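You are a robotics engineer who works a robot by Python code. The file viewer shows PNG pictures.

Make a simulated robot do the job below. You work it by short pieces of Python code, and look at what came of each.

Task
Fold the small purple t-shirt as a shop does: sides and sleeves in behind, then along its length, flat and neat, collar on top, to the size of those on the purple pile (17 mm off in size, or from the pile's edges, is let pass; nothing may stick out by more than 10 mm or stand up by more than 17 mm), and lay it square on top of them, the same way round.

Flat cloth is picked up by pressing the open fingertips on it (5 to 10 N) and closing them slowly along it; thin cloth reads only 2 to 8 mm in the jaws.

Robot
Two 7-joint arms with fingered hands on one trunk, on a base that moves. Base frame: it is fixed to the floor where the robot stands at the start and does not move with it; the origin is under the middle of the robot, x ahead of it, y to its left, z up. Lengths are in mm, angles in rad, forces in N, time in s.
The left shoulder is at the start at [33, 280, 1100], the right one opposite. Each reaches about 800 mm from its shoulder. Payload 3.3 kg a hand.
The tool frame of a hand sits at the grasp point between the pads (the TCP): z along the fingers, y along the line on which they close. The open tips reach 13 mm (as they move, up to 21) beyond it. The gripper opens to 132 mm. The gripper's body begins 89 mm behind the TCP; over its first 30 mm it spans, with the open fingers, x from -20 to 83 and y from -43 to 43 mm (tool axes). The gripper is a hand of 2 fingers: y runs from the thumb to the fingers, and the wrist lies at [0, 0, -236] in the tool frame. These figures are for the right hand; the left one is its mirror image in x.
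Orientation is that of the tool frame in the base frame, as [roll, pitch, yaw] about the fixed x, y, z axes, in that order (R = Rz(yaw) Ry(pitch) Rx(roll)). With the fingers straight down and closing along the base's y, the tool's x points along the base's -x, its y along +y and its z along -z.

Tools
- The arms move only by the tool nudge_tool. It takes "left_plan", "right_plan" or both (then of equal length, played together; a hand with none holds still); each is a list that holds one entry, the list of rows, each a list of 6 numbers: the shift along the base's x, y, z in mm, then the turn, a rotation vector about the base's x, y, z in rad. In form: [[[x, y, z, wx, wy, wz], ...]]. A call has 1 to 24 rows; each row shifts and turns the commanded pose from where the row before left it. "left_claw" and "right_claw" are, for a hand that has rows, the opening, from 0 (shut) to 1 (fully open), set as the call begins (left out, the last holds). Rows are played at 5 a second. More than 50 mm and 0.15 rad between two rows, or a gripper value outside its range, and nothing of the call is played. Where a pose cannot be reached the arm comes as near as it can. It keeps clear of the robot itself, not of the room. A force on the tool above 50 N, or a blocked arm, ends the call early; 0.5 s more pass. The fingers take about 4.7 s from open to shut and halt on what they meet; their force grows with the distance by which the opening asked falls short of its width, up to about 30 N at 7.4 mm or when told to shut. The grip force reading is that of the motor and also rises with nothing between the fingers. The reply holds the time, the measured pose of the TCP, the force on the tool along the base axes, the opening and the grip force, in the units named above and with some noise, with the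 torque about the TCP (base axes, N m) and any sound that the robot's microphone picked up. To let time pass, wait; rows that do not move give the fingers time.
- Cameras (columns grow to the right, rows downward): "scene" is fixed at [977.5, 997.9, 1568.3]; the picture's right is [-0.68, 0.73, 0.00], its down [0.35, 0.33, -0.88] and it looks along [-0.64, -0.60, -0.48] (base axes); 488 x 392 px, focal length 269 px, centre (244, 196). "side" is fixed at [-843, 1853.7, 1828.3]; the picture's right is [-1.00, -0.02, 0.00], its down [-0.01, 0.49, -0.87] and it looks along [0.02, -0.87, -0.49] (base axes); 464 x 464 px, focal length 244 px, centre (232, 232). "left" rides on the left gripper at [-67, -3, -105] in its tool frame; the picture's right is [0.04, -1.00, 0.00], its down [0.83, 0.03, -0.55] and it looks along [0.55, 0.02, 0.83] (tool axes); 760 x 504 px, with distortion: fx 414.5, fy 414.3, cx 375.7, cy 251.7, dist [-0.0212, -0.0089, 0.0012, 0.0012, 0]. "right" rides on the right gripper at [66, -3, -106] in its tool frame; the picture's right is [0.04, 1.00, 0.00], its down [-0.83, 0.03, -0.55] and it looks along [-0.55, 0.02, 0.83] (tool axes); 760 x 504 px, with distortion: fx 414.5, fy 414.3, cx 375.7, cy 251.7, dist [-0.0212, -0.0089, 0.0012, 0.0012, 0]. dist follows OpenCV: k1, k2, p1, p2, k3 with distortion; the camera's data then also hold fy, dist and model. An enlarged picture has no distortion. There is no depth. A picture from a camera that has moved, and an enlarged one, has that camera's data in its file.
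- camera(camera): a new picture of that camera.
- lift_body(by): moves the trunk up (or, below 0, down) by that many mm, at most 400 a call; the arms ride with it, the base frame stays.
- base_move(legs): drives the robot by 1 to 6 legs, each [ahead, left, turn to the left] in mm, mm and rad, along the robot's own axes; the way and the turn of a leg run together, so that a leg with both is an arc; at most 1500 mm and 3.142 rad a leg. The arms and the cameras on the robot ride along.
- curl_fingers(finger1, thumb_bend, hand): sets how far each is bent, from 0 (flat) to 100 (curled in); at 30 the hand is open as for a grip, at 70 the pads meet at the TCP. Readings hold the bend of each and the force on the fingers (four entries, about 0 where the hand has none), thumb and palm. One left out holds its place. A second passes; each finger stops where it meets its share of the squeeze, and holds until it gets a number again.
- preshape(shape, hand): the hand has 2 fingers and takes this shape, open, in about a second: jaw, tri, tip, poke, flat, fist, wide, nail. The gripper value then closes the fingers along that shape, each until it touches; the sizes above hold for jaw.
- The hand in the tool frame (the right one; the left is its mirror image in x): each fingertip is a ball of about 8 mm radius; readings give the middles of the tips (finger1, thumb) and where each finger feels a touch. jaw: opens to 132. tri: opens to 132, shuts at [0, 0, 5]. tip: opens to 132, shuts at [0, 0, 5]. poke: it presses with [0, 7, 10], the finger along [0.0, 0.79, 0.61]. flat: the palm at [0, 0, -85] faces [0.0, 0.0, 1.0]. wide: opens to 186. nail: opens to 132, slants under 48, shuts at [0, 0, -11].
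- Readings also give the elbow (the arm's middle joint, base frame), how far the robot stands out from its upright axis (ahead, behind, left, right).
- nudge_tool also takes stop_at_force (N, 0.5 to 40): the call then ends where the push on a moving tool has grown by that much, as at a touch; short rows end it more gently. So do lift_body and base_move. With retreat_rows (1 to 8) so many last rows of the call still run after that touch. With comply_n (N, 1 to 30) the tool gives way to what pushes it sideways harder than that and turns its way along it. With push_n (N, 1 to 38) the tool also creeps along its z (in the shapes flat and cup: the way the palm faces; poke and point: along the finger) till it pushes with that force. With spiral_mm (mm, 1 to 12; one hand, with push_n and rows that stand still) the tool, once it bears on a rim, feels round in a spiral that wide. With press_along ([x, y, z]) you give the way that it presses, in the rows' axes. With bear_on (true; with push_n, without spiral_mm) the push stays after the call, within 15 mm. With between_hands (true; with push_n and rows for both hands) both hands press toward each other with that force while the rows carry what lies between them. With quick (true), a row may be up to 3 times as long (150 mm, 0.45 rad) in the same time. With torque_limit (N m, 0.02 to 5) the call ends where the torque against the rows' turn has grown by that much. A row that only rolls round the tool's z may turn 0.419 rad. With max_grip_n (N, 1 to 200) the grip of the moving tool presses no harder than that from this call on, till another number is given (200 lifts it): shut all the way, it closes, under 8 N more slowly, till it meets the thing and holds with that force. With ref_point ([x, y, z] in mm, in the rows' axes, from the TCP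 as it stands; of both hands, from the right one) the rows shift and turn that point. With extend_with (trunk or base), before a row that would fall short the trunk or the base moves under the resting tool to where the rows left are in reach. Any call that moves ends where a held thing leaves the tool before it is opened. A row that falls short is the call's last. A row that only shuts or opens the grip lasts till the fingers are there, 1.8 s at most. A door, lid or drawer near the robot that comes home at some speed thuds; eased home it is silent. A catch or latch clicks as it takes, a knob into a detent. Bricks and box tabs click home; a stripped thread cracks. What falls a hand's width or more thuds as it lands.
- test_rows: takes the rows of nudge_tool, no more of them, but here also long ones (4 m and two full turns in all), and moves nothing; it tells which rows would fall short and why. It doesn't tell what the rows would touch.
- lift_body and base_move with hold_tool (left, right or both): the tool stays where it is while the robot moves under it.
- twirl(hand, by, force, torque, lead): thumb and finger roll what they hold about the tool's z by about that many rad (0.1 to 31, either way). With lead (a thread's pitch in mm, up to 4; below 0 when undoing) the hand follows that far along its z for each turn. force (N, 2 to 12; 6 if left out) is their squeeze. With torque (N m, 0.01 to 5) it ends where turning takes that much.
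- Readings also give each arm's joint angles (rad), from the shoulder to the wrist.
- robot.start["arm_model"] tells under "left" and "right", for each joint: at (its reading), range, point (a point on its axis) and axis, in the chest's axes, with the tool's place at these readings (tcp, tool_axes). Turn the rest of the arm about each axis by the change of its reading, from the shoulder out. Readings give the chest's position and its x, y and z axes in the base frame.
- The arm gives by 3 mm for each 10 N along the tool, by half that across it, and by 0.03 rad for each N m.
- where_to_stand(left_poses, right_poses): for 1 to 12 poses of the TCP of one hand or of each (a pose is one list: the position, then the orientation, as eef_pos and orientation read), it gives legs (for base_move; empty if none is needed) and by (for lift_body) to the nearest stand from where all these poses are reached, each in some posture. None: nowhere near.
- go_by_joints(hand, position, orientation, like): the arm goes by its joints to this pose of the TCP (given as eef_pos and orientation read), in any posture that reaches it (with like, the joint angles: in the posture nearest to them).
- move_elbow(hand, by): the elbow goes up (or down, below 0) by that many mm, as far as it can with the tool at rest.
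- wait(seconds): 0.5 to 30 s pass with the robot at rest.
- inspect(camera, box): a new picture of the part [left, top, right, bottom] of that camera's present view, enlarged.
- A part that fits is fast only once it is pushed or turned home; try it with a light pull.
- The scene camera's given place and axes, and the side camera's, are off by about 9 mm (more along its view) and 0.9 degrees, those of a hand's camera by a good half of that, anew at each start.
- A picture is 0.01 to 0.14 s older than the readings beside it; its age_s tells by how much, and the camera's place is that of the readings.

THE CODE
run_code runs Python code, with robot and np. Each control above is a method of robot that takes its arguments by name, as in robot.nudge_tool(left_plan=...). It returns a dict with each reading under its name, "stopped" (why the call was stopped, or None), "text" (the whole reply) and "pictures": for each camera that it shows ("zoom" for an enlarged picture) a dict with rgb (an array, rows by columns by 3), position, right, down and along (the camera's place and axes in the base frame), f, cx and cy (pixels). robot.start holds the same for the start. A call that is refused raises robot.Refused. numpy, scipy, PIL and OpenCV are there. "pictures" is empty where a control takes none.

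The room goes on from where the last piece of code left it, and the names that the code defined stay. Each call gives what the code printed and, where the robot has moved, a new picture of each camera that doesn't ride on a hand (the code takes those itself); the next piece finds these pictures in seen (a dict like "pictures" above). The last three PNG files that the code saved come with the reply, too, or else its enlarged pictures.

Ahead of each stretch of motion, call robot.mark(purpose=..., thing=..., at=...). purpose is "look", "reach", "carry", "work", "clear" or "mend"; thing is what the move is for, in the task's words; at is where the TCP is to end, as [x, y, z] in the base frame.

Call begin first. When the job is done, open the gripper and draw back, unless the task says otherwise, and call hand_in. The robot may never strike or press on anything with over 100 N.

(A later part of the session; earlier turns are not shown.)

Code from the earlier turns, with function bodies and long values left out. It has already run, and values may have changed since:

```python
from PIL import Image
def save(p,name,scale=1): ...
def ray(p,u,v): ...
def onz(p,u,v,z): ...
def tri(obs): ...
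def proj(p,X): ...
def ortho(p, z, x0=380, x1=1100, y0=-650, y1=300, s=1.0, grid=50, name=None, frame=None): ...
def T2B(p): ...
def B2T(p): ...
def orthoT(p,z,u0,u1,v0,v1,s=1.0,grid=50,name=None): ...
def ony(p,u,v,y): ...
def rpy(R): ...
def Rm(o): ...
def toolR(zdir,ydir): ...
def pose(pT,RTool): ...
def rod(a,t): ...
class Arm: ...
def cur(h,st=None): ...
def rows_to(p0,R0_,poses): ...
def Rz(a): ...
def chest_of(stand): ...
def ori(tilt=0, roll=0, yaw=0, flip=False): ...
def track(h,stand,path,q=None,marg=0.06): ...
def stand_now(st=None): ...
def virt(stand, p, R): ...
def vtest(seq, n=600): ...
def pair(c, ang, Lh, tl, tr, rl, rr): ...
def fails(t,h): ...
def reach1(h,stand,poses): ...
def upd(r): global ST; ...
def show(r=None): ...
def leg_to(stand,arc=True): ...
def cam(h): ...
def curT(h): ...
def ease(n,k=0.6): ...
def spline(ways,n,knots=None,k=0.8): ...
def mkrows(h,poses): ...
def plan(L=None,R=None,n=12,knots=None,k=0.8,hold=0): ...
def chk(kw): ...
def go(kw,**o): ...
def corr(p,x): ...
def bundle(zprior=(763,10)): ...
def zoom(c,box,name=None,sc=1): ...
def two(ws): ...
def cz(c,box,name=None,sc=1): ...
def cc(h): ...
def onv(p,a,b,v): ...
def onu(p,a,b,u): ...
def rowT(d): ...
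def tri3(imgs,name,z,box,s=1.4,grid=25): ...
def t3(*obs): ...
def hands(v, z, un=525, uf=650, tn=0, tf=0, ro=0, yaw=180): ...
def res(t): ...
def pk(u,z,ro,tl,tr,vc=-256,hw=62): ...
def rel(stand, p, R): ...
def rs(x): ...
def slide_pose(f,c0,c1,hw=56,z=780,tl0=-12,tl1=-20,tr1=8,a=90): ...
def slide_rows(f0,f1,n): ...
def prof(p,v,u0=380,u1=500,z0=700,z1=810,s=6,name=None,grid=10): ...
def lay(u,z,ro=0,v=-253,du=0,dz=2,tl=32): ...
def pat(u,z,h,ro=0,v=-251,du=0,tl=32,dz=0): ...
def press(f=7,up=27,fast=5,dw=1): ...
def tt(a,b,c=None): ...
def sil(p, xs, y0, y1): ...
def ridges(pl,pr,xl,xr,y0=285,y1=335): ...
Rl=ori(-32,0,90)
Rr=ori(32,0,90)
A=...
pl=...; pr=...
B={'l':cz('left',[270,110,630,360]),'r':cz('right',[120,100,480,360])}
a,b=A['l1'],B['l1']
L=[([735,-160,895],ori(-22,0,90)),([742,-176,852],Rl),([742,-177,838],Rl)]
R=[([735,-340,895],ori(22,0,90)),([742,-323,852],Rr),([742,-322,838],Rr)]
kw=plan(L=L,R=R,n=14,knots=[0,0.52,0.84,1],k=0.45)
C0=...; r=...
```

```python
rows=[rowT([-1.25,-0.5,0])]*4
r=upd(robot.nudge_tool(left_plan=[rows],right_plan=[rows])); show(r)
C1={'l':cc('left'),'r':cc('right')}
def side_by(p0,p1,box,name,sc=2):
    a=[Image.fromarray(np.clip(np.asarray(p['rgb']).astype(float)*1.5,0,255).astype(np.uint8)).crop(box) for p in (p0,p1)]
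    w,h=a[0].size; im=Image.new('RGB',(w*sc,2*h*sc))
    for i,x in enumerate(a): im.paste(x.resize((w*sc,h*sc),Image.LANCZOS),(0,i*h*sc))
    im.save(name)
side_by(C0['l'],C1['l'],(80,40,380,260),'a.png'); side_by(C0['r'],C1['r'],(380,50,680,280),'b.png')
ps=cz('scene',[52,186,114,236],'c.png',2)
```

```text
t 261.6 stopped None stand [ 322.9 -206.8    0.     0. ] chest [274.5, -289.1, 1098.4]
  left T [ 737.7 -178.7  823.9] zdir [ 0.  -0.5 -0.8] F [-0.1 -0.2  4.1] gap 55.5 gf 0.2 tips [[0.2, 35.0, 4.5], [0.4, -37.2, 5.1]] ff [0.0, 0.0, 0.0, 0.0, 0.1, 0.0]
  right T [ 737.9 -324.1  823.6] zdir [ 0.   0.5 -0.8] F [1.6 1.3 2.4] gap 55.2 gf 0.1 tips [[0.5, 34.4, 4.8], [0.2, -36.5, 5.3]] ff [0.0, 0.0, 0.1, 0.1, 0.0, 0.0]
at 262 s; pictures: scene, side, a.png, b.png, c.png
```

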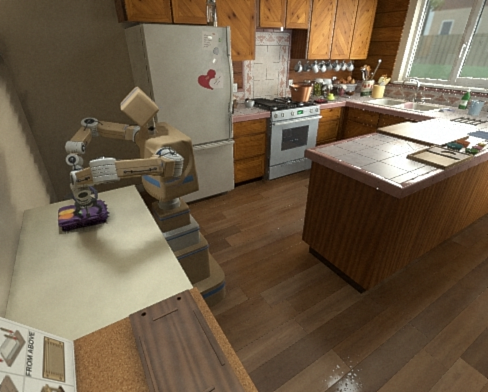

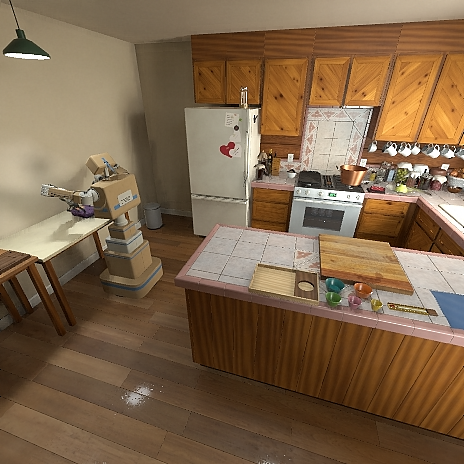

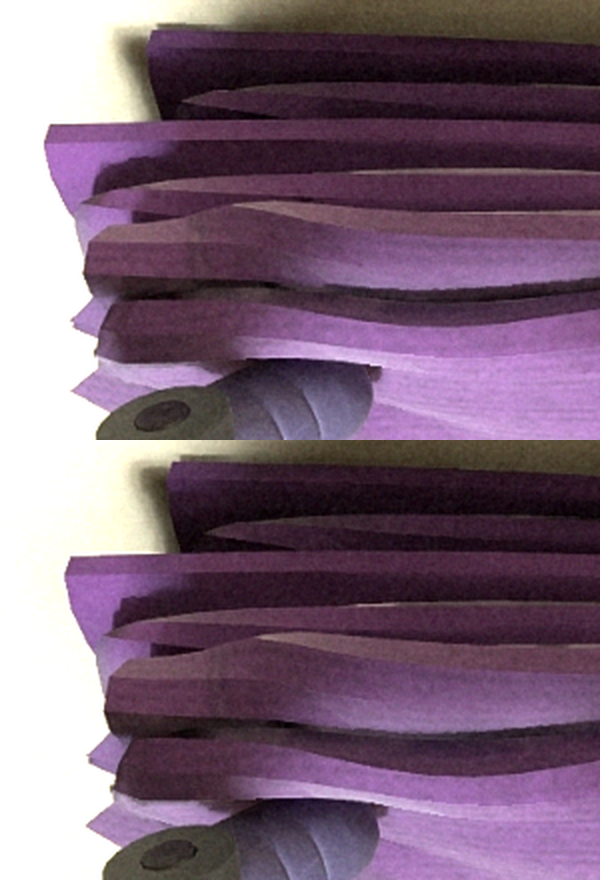

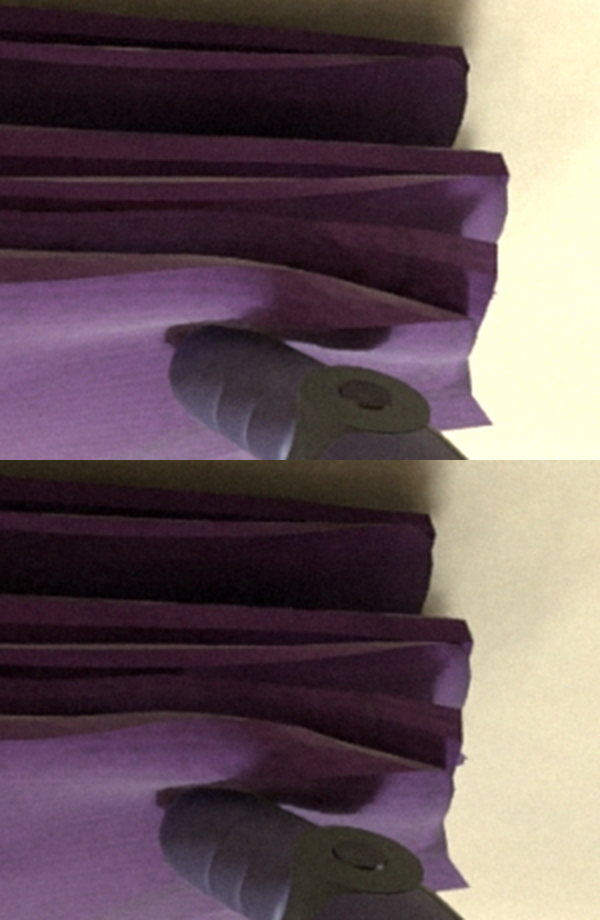

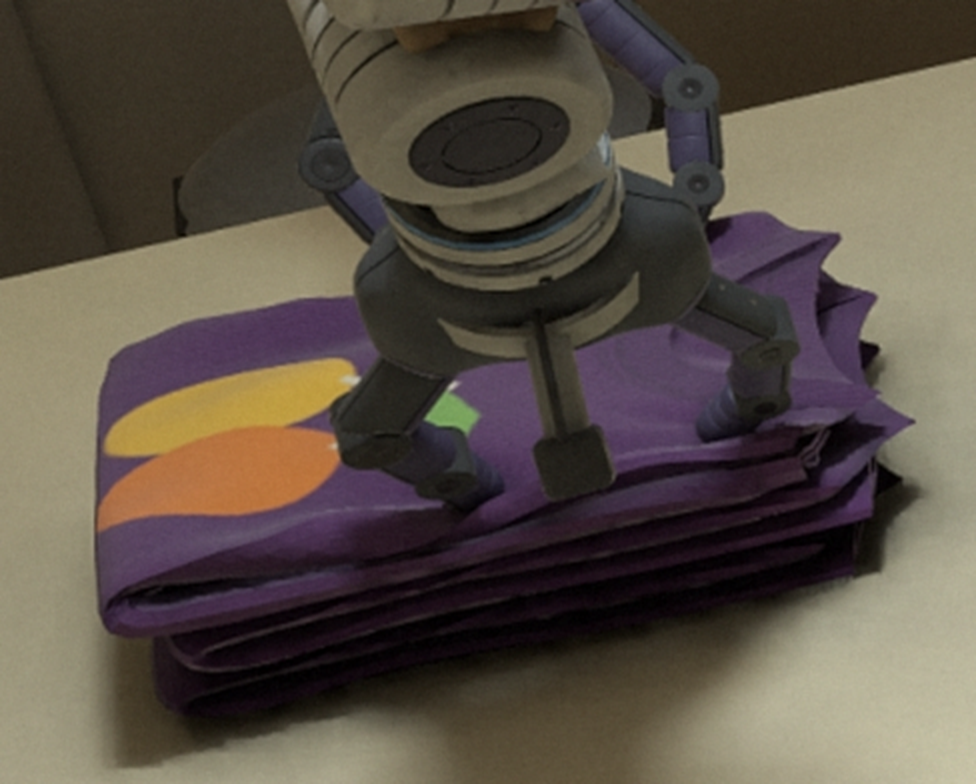

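```python
rows=[rowT([-1.3,0.8,0])]*5
r=upd(robot.nudge_tool(left_plan=[rows],right_plan=[rows])); show(r)
C2={'l':cc('left'),'r':cc('right')}
side_by(C0['l'],C2['l'],(80,40,380,260),'a.png'); side_by(C0['r'],C2['r'],(380,50,680,280),'b.png')
ps=cz('scene',[52,186,114,236],'c.png',2)
```

```text
t 263.3 stopped None stand [ 322.9 -206.8    0.     0. ] chest [274.2, -289.4, 1098.4]
  left T [ 730.3 -175.4  823.5] zdir [ 0.  -0.5 -0.8] F [-0.1 -1.6  4.5] gap 56.1 gf 0.1 tips [[0.5, 36.3, 4.9], [0.4, -37.2, 5.1]] ff [0.0, 0.0, 0.0, 0.0, 0.1, 0.1]
  right T [ 731.5 -320.7  823.9] zdir [ 0.   0.5 -0.9] F [ 1.2 -0.5  2.3] gap 54.2 gf 0.1 tips [[-0.5, 35.5, 6.7], [-0.2, -36.2, 5.0]] ff [0.0, 0.1, 0.1, 0.0, 0.0, 0.1]
at 263 s; pictures: scene, side, a.png, b.png, c.png
```

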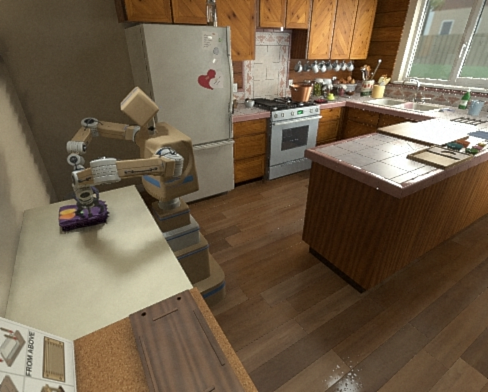

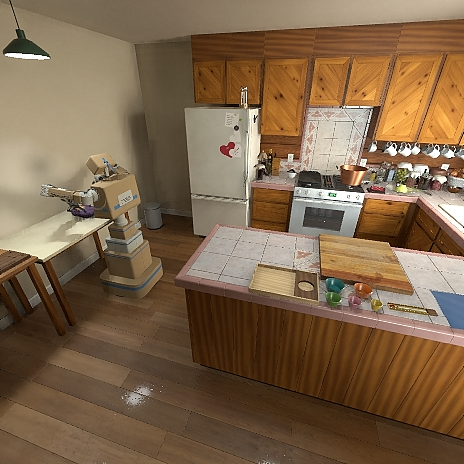

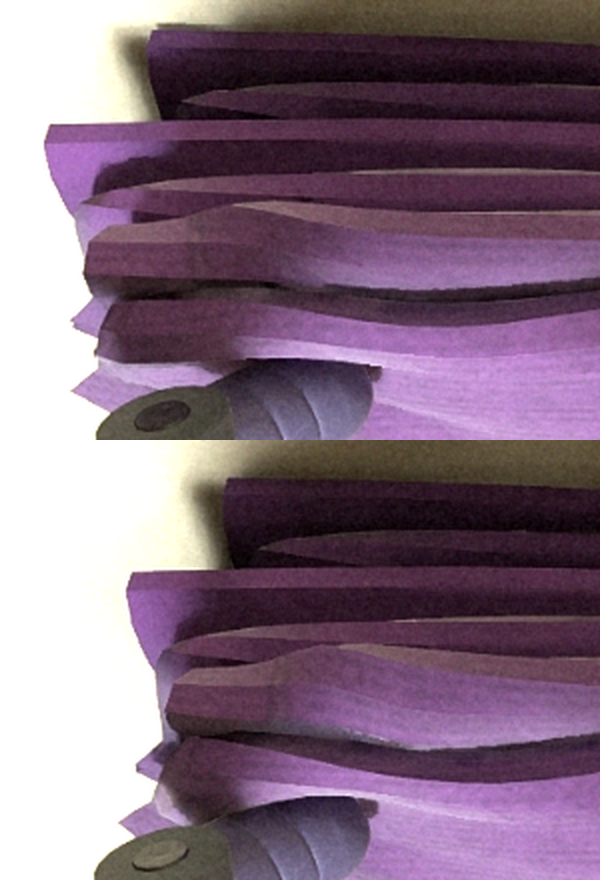

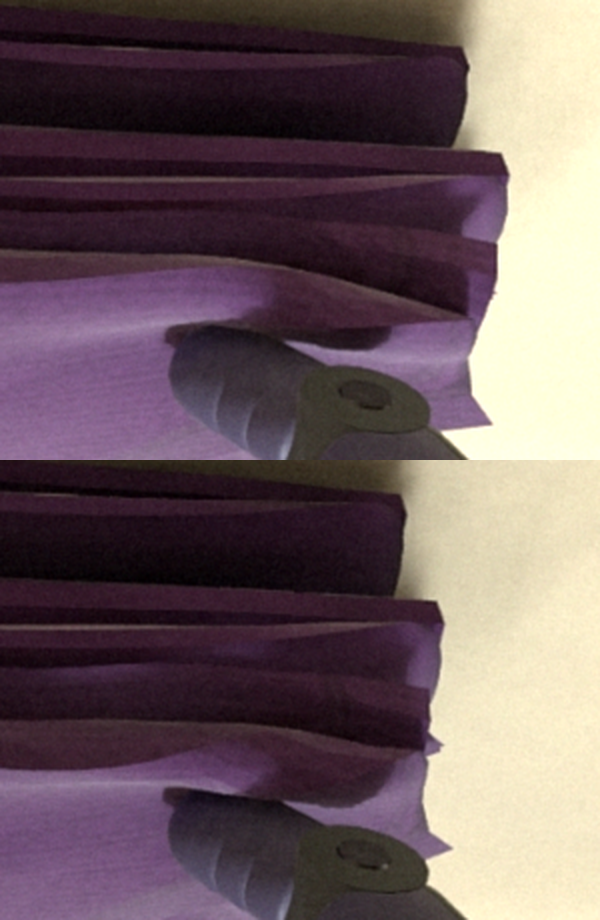

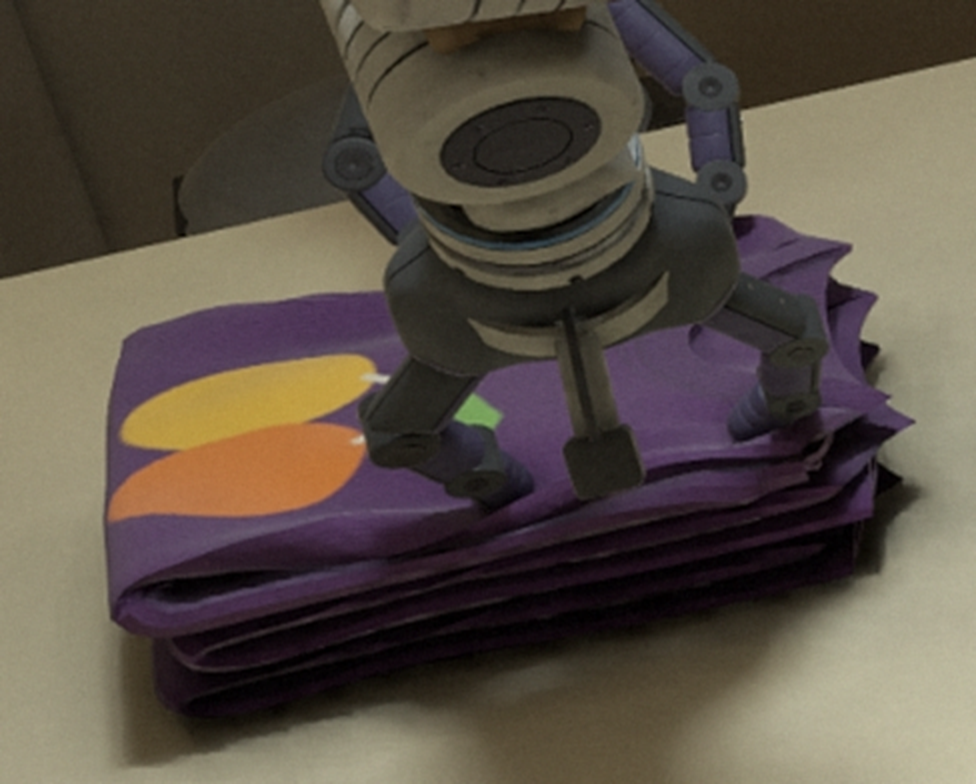

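```python
L=[([730.3,-175.4,836],Rl),([729,-171,851],Rl)]
R=[([731.5,-320.7,836],Rr),([745,-326,852],Rr)]
kw=plan(L=L,R=R,n=6,k=0.5,hold=2)
robot.mark(purpose='work',thing='square the folded t-shirt on the purple pile',at=T2B(L[-1][0]).tolist())
r=go(kw)
if r:
    pl=cc('left'); pr=cc('right')
    ridges(pl,pr,range(300,470,15),range(295,490,15),y0=298)
    save(pl,'a.png'); save(pr,'b.png'); ps=cz('scene',[52,186,114,236],'c.png',2)
```

```text
left_plan max step 6.0 0.002
right_plan max step 8.5 0.003
every row is in reach
t 265.0 stopped None stand [ 322.9 -206.8    0.     0. ] chest [274.4, -289.2, 1098.3]
  left T [ 729.4 -171.   850.5] zdir [ 0.  -0.5 -0.8] F [-1.3 -0.7  1.9] gap 55.5 gf 0.0 tips [[0.5, 36.3, 4.9], [-0.7, -36.2, 5.3]] ff [0.0, 0.1, 0.1, 0.0, 0.1, 0.0]
  right T [ 744.7 -325.3  850.8] zdir [ 0.   0.5 -0.8] F [-0.1  0.5 -0.5] gap 56.1 gf 0.1 tips [[-0.4, 36.3, 5.0], [0.4, -36.3, 4.5]] ff [0.0, 0.0, 0.1, 0.0, 0.0, 0.1]
right [[680, 827], [691, 829], [701, 829], [711, 827], [721, 828], [731, 827], [741, 827], [751, 826], [761, 827], [771, 826], [781, 825], [791, 825]]
left [[793, 828], [783, 826], [773, 828], [763, 830], [753, 831], [743, 831], [733, 831], [723, 831], [713, 831], [703, 830], [693, 828], [683, 825], [673, 819]]
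at 265 s; pictures: scene, side, a.png, b.png, c.png
```

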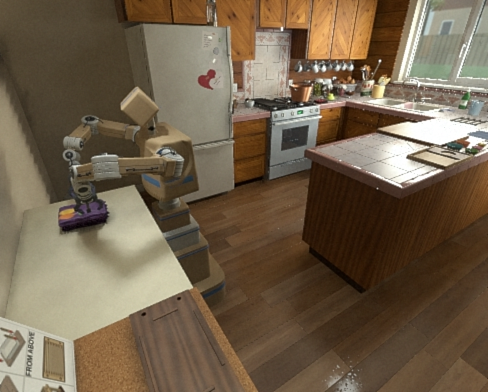

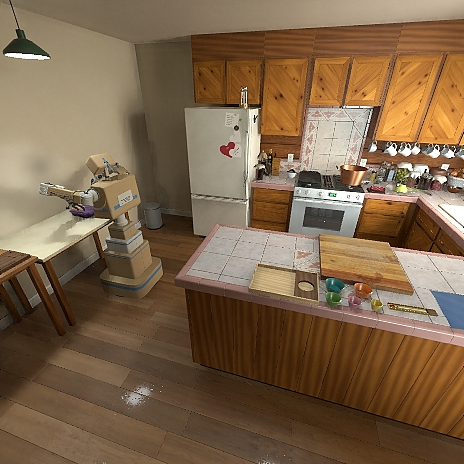

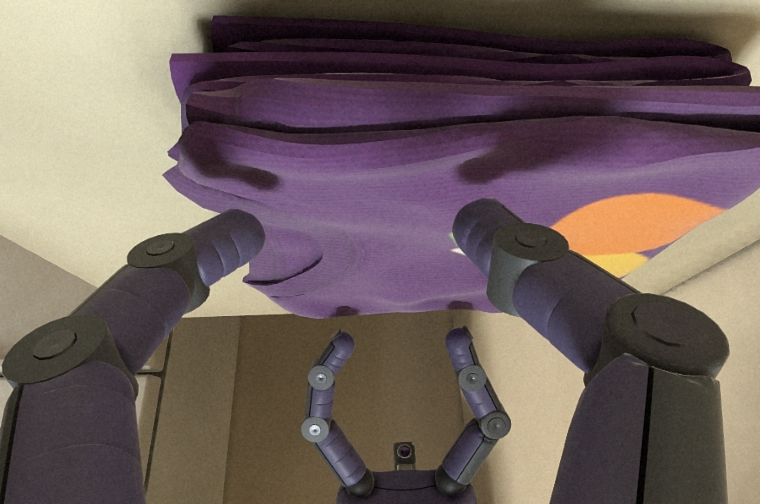

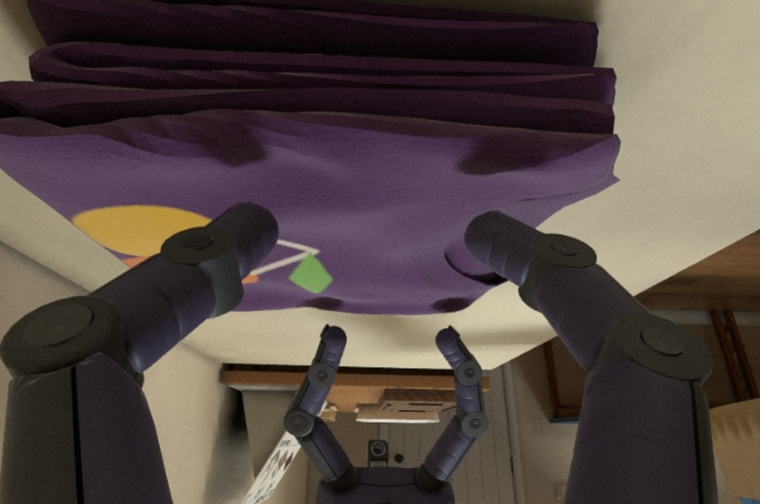

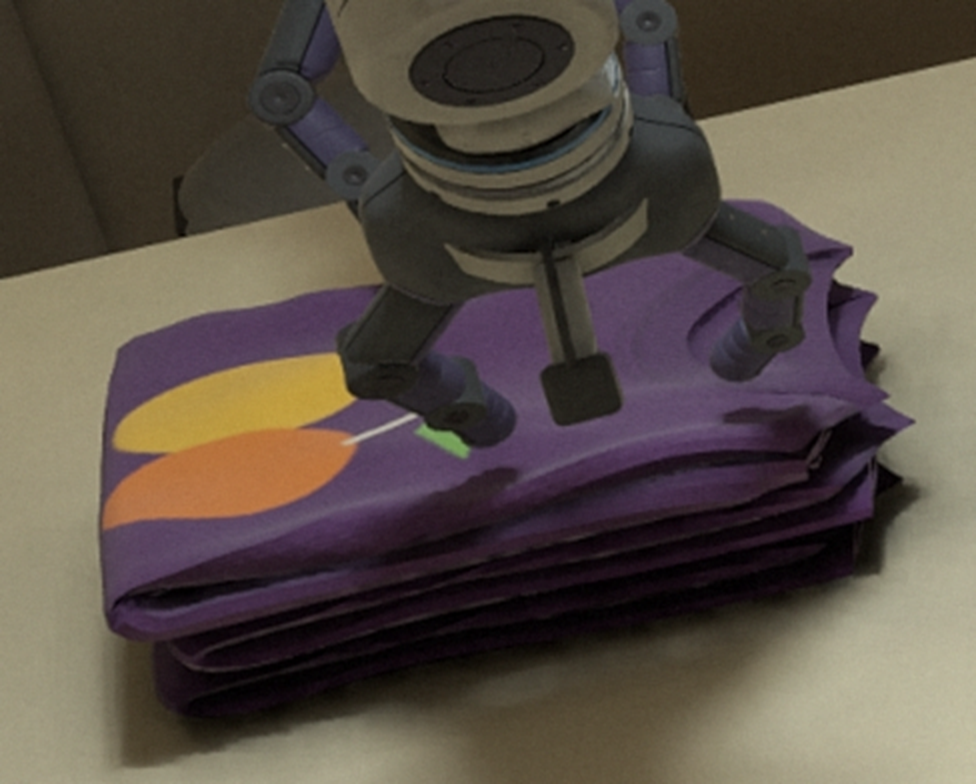

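```python
Rl2=ori(-40,0,90)
robot.mark(purpose='work',thing='tuck the hem of the t-shirt in, square with the pile',at=T2B([725,-155.5,815]).tolist())
kw=plan(L=[([727,-146,847],ori(-35,0,90)),([725,-131,831],ori(-38,0,90)),([725,-131,817],Rl2),([725,-141,815],Rl2),([725,-155.5,815],Rl2)],n=15,knots=[0,0.19,0.35,0.49,0.66,1],k=0.4,hold=5)
r=go(kw,left_claw=0.15)
if r:
    pl=cc('left'); save(pl,'a.png'); pr=cc('right'); save(pr,'b.png')
    print([onv(pr,x,y,-174).round(0)[[0,2]].astype(int).tolist() for x,y in sil(pr,range(295,490,15),298,335)])
```

```text
left_plan max step 11.7 0.025
every row is in reach
t 269.1 stopped None stand [ 322.9 -206.8    0.     0. ] chest [274.2, -288.8, 1099.6]
  left T [ 724.8 -155.   815.4] zdir [ 0.  -0.6 -0.8] F [-1.7 -0.3  2.2] gap 18.9 gf 0.1 tips [[0.9, 17.3, 5.3], [0.9, -18.0, 5.5]] ff [0.4, 0.1, 0.0, 0.1, 0.0, 0.1]
  right T [ 744.5 -325.3  851.3] zdir [ 0.   0.5 -0.8] F [-0.1  0.6 -0.2] gap 56.1 gf 0.1 tips [[-0.4, 36.3, 5.0], [0.4, -36.3, 4.5]] ff [0.0, 0.0, 0.1, 0.1, 0.0, 0.0]
[[792, 831], [782, 832], [772, 835], [762, 837], [753, 839], [743, 839], [733, 839], [724, 840], [714, 841], [704, 841], [695, 845], [685, 837], [674, 828]]
at 269 s; pictures: scene, side, a.png, b.png
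```

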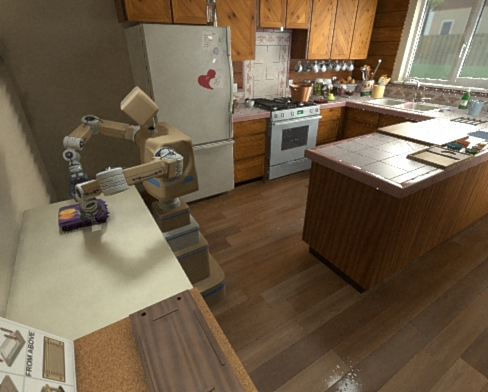

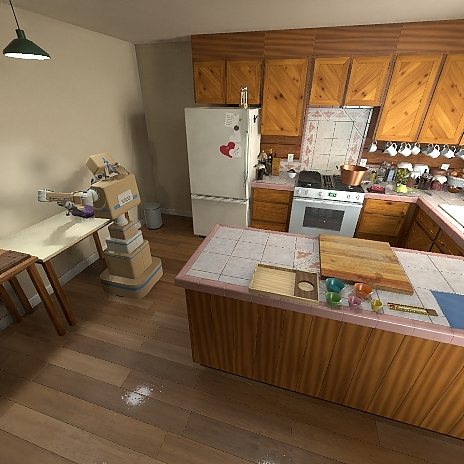

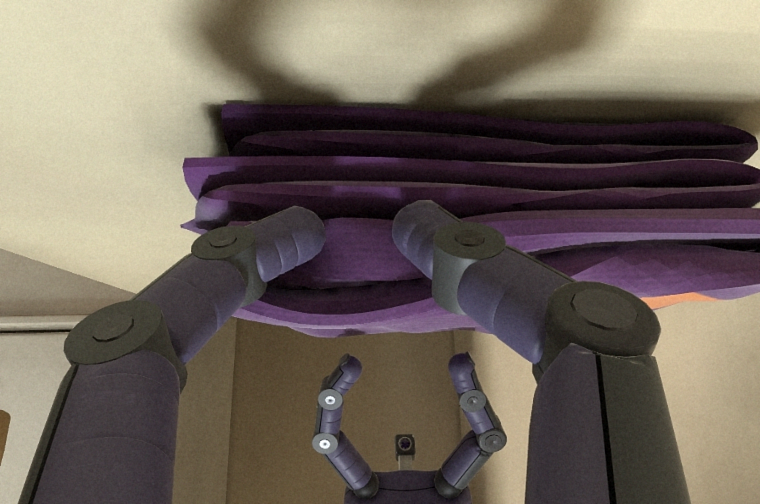

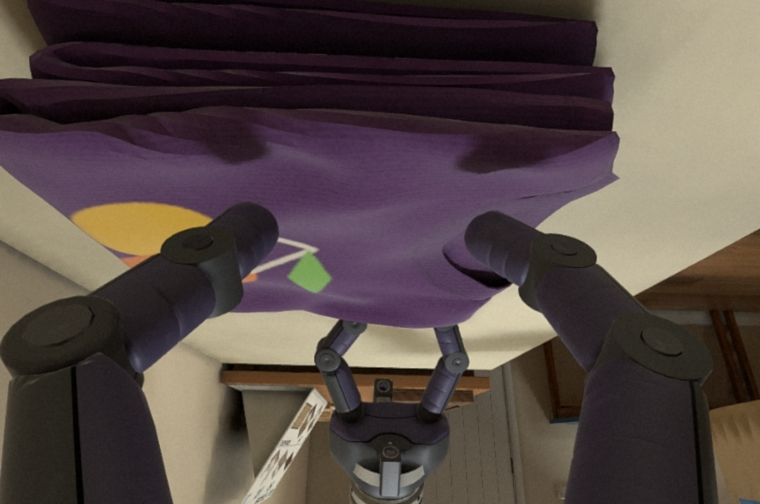

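```python
robot.mark(purpose='work',thing='pat the side fold of the t-shirt flat',at=T2B([727,-172,851]).tolist())
kw=plan(L=[([725,-143,817],Rl2),([725,-138,832],ori(-38,0,90)),([726,-150,851],ori(-34,0,90)),([727,-172.5,854],Rl)],n=10,k=0.4,hold=2)
r=go(kw,left_claw=0.2)
if r:
    pl=cc('left'); pr=cc('right')
    print([onv(pr,x,y,-174).round(0)[[0,2]].astype(int).tolist() for x,y in sil(pr,range(295,490,15),298,335)])
    D1=cz('left',[150,10,450,210],'a.png'); save(pr,'b.png'); ps=cz('scene',[86,200,114,226],'c.png',2)
```

```text
left_plan max step 11.3 0.034
every row is in reach
t 271.6 stopped None stand [ 322.9 -206.8    0.     0. ] chest [274.1, -289.2, 1099.6]
  left T [ 725.9 -172.9  853.5] zdir [-0.  -0.5 -0.9] F [-1.2 -0.9  1.6] gap 26.4 gf 0.1 tips [[-0.2, 21.0, 4.0], [0.1, -21.8, 5.4]] ff [0.0, 0.0, 0.0, 0.0, 0.0, 0.0]
  right T [ 744.4 -325.5  851.3] zdir [ 0.   0.5 -0.8] F [-0.1  0.5 -0.4] gap 56.1 gf 0.2 tips [[-0.4, 36.3, 5.0], [0.4, -36.3, 4.5]] ff [0.1, 0.0, 0.1, 0.1, 0.0, 0.0]
[[792, 830], [782, 830], [772, 831], [762, 832], [753, 833], [743, 835], [733, 835], [723, 836], [714, 836], [704, 834], [694, 831], [684, 829], [673, 822]]
at 272 s; pictures: scene, side, a.png, b.png, c.png
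```

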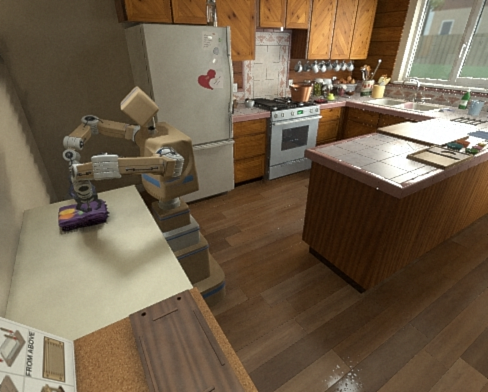

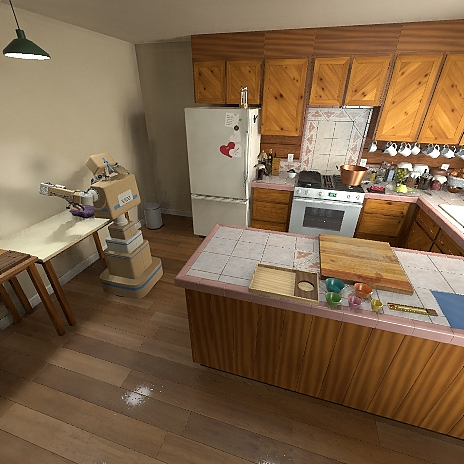

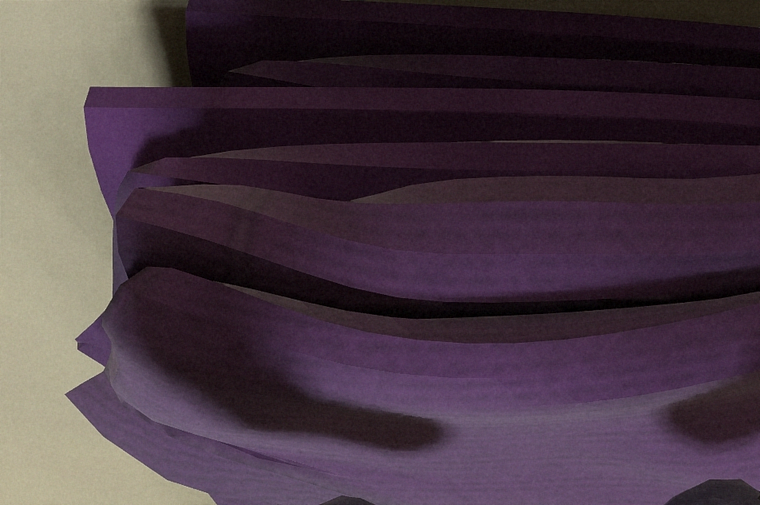

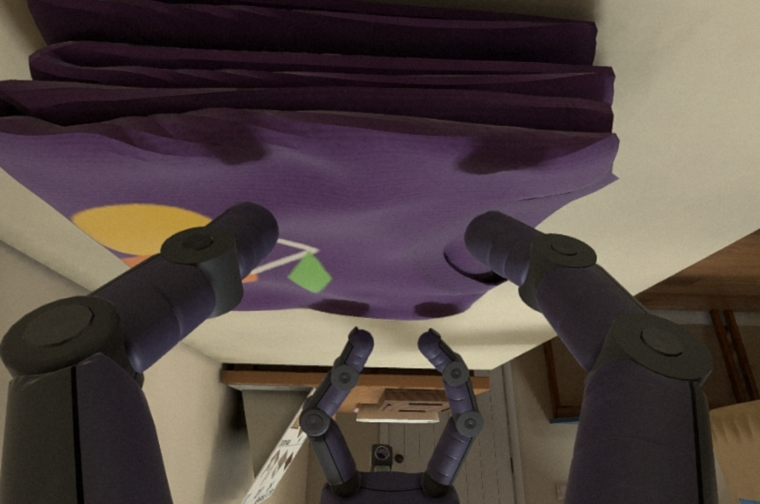

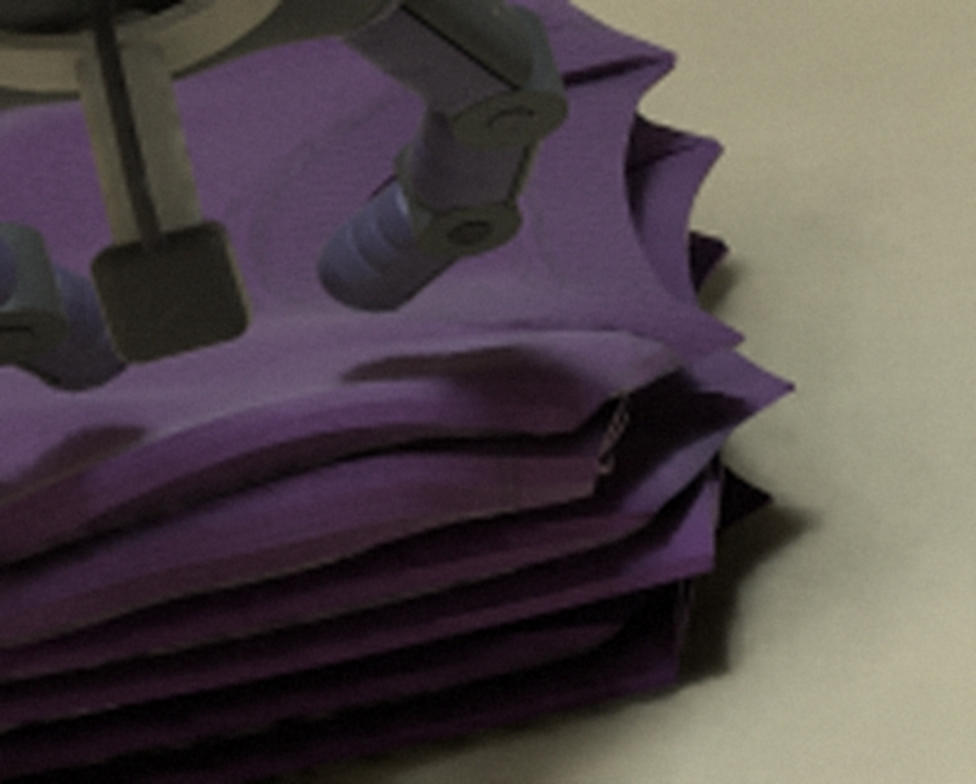

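```python
robot.mark(purpose='work',thing='pat the side fold of the t-shirt flat',at=T2B([728,-165,823]).tolist())
kw=plan(L=[([727.5,-165,849],Rl)],n=3,k=0.4)
r=go(kw,left_claw=0.125)
rows=[rowT([0,0,-4.5])]*4+[rowT([0,0,-2])]*6+[rowT([0,0,0])]*3+[rowT([0,0,10]),rowT([0,-4,12]),rowT([0,-3,8]),rowT([0,0,0])]
r=upd(robot.nudge_tool(left_plan=[rows],stop_at_force=5,retreat_rows=7)); show(r)
pl=cc('left'); pr=cc('right')
print([onv(pr,x,y,-173).round(0)[[0,2]].astype(int).tolist() for x,y in sil(pr,range(295,490,15),298,335)])
D1=cz('left',[150,10,450,210],'a.png'); save(pr,'b.png'); ps=cz('scene',[52,186,114,236],'c.png',2)
```

```text
left_plan max step 3.7 0.002
every row is in reach
t 272.7 stopped None stand [ 322.9 -206.8    0.     0. ] chest [274.2, -289.1, 1099.6]
  left T [ 728.2 -164.6  848.7] zdir [-0.  -0.5 -0.8] F [-1.1 -0.9  1.6] gap 14.6 gf 0.0 tips [[-0.8, 13.8, 5.4], [0.2, -15.8, 5.5]] ff [0.1, 0.0, 0.0, 0.1, 0.0, 0.1]
  right T [ 744.5 -325.5  851.3] zdir [ 0.   0.5 -0.8] F [-0.1  0.4 -0.4] gap 56.1 gf 0.1 tips [[-0.4, 36.3, 5.0], [0.4, -36.3, 4.5]] ff [0.0, 0.0, 0.0, 0.0, 0.0, 0.1]
t 276.9 stopped None stand [ 322.9 -206.8    0.     0. ] chest [274.3, -289.2, 1098.5]
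  left T [ 728.6 -171.7  852.7] zdir [-0.  -0.5 -0.8] F [-1.  -0.5  1.5] gap 16.7 gf 0.1 tips [[0.1, 17.3, 5.6], [-0.2, -16.9, 4.6]] ff [0.0, 0.1, 0.0, 0.0, 0.0, 0.0]
  right T [ 744.5 -325.5  851.3] zdir [ 0.   0.5 -0.8] F [-0.2  0.4 -0.4] gap 56.1 gf 0.0 tips [[-0.4, 36.3, 5.0], [0.4, -36.3, 4.5]] ff [0.0, 0.0, 0.1, 0.1, 0.0, 0.0]
[[792, 829], [782, 828], [773, 829], [763, 829], [753, 828], [743, 829], [733, 830], [723, 831], [714, 830], [704, 829], [694, 828], [684, 827], [673, 820]]
at 277 s; pictures: scene, side, a.png, b.png, c.png
```

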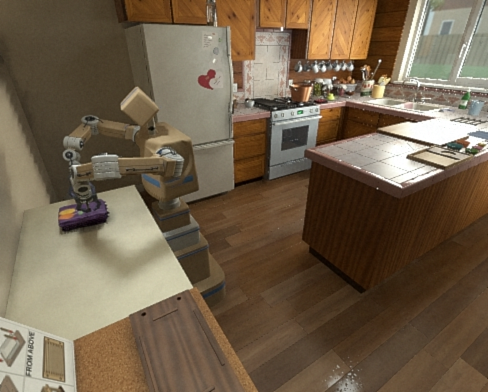

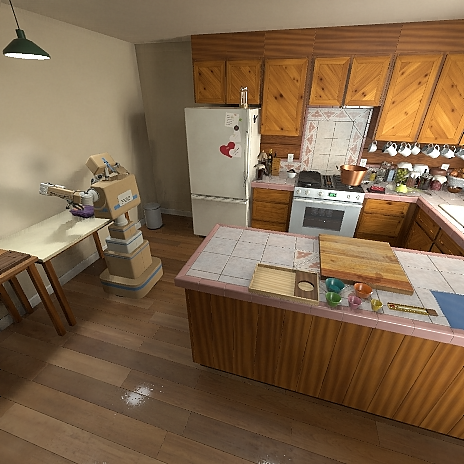

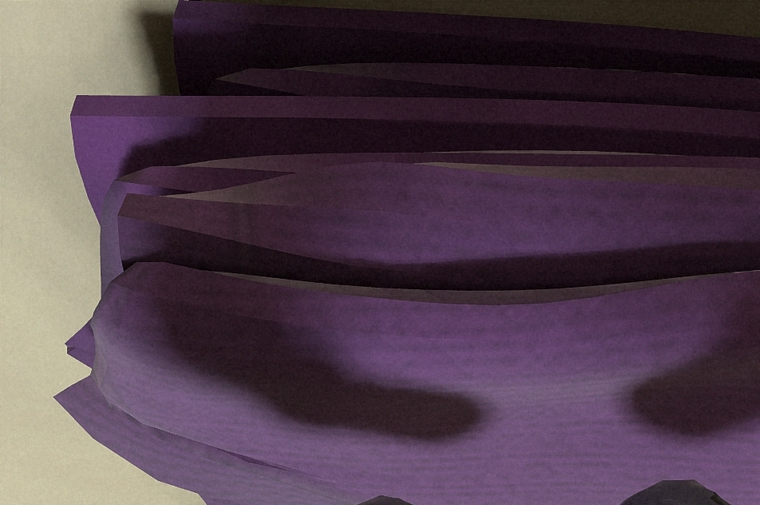

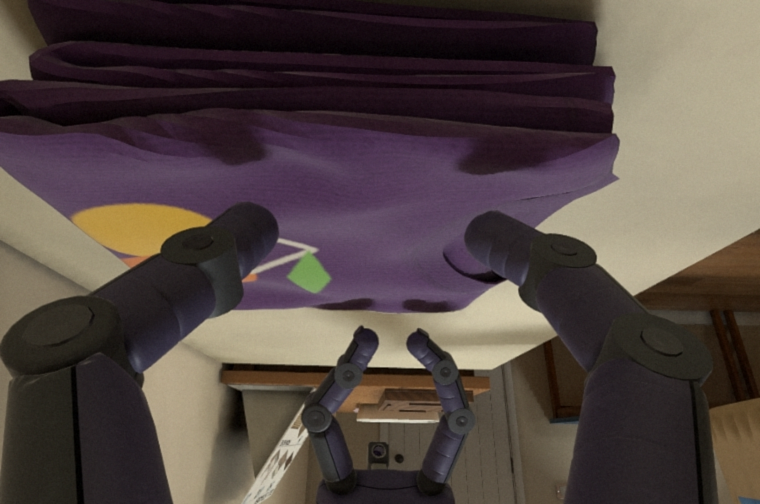

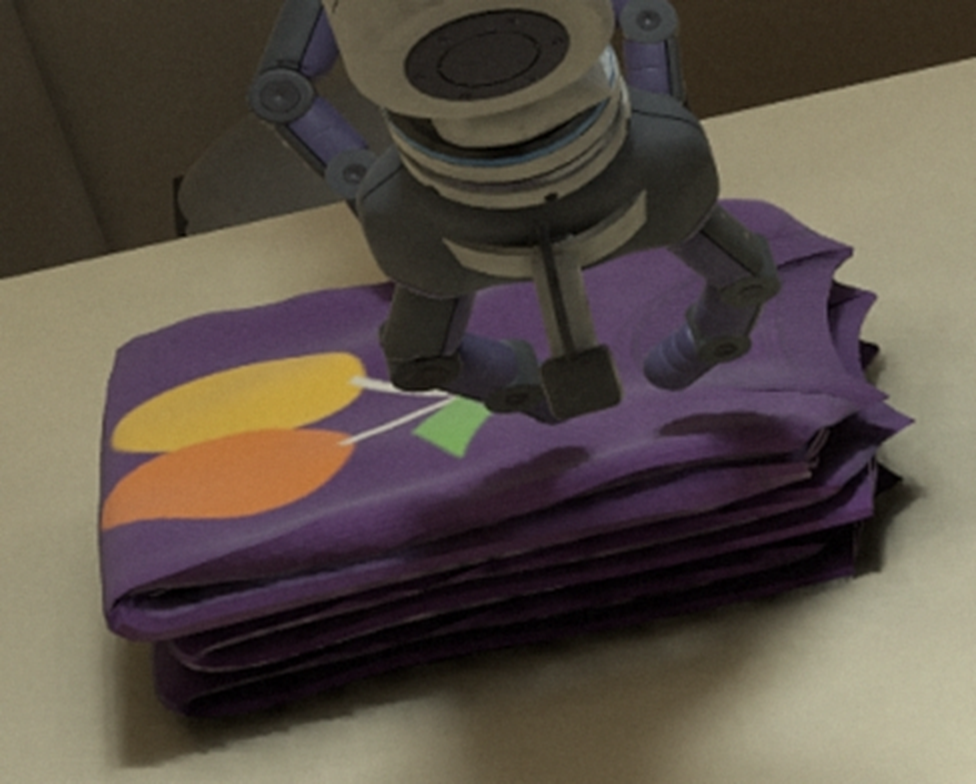

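```python
robot.mark(purpose='work',thing='tuck the hem of the t-shirt in and press its fold flat',at=T2B([720,-152.5,815]).tolist())
L=[([724,-146,848],ori(-35,0,90)),([720,-131,831],ori(-38,0,90)),([720,-131,817],Rl2),([720,-141,815],Rl2),([720,-152.5,815],Rl2)]
R=[([740,-305,858],Rr),([733,-270,863],Rr),([727,-235,864],Rr),([722,-203,863],Rr),([720,-178,858],Rr)]
kw=plan(L=L,R=R,n=16,knots=[0,0.19,0.36,0.51,0.69,1],k=0.4,hold=1)
r=go(kw,left_claw=0.21,right_claw=0.11)
if r:
    pl=cc('left'); save(pl,'a.png'); pr=cc('right'); save(pr,'b.png'); zd=cz('side',[72,198,96,222],'c.png',2)
```

```text
left_plan max step 10.4 0.022
right_plan max step 18.2 0.003
every row is in reach
t 281.3 stopped None stand [ 322.9 -206.8    0.     0. ] chest [274.5, -288.2, 1098.6]
  left T [ 720.3 -152.4  814.8] zdir [ 0.  -0.6 -0.8] F [-1.4 -0.8  2.5] gap 27.6 gf 0.1 tips [[-0.2, 21.5, 4.9], [0.1, -22.0, 5.9]] ff [0.0, 0.1, 0.1, 0.0, 0.0, 0.0]
  right T [ 720.1 -178.2  858.6] zdir [-0.   0.5 -0.8] F [-0.1  0.5 -0.5] gap 13.3 gf 0.0 tips [[-0.7, 15.0, 5.2], [0.1, -16.5, 4.5]] ff [0.1, 0.0, 0.1, 0.1, 0.1, 0.1]
at 281 s; pictures: scene, side, a.png, b.png, c.png
```

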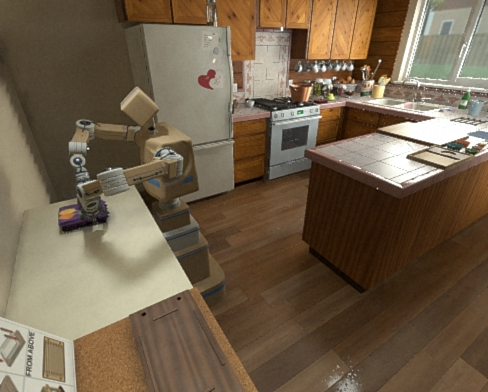

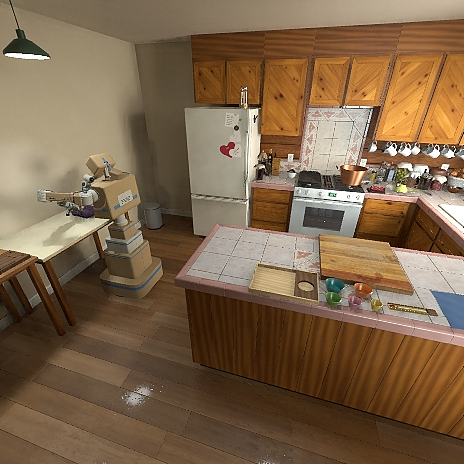

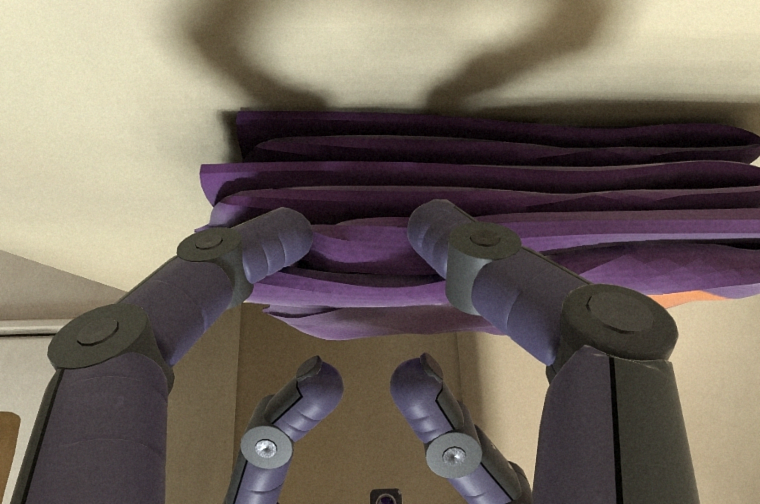

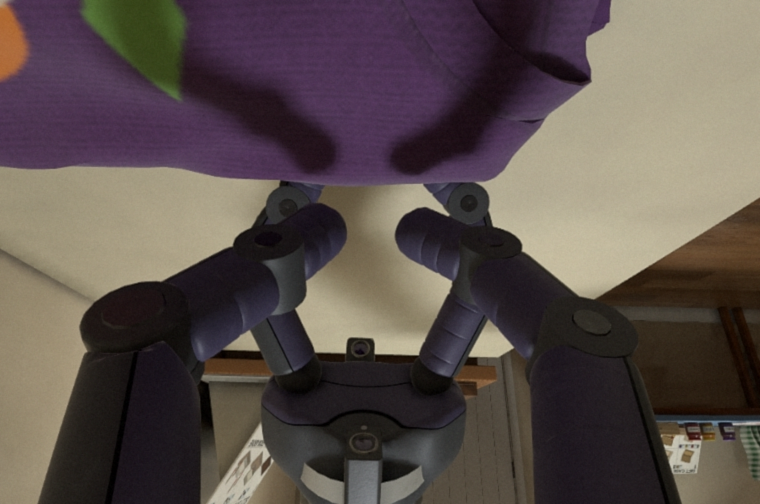

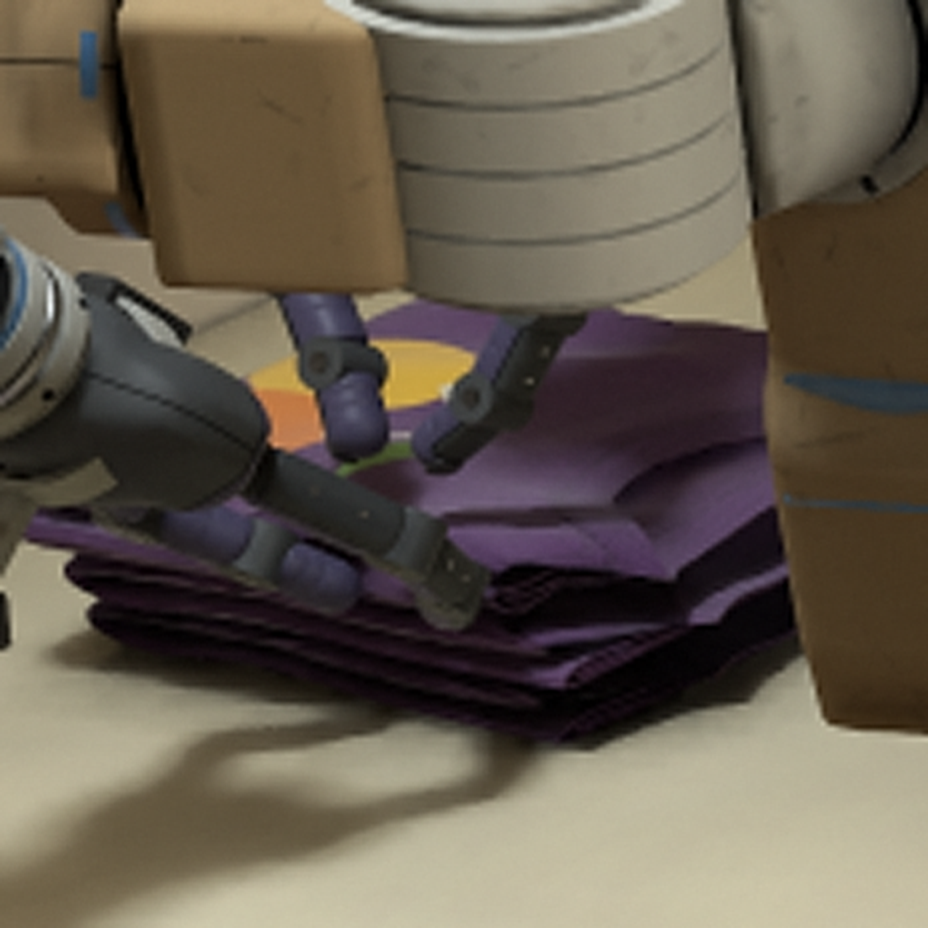

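```python
robot.mark(purpose='work',thing='press the tucked side fold flat',at=T2B([720,-178,823]).tolist())
rows=[rowT([0,0,-4.6])]*6+[rowT([0,0,-2])]*6+[rowT([0,0,0])]*4
r=upd(robot.nudge_tool(right_plan=[rows],stop_at_force=5,retreat_rows=4)); show(r)
pl=cc('left'); save(pl,'a.png'); pr=cc('right'); save(pr,'b.png'); zd=cz('side',[72,198,96,222],'c.png',2)
```

```text
t 285.4 stopped None stand [ 322.9 -206.8    0.     0. ] chest [274.4, -288.1, 1098.6]
  left T [ 720.1 -152.2  814.8] zdir [ 0.  -0.6 -0.8] F [-1.4 -0.4  2.4] gap 28.5 gf 0.1 tips [[-0.2, 21.5, 4.9], [0.1, -22.0, 5.9]] ff [0.1, 0.0, 0.1, 0.0, 0.0, 0.1]
  right T [ 720.1 -177.8  824. ] zdir [-0.   0.5 -0.8] F [ 0.4 -0.6  3. ] gap 14.9 gf 0.1 tips [[-0.7, 15.0, 5.2], [0.5, -15.5, 3.8]] ff [0.0, 0.0, 0.1, 0.0, 0.1, 0.1]
at 285 s; pictures: scene, side, a.png, b.png, c.png
```

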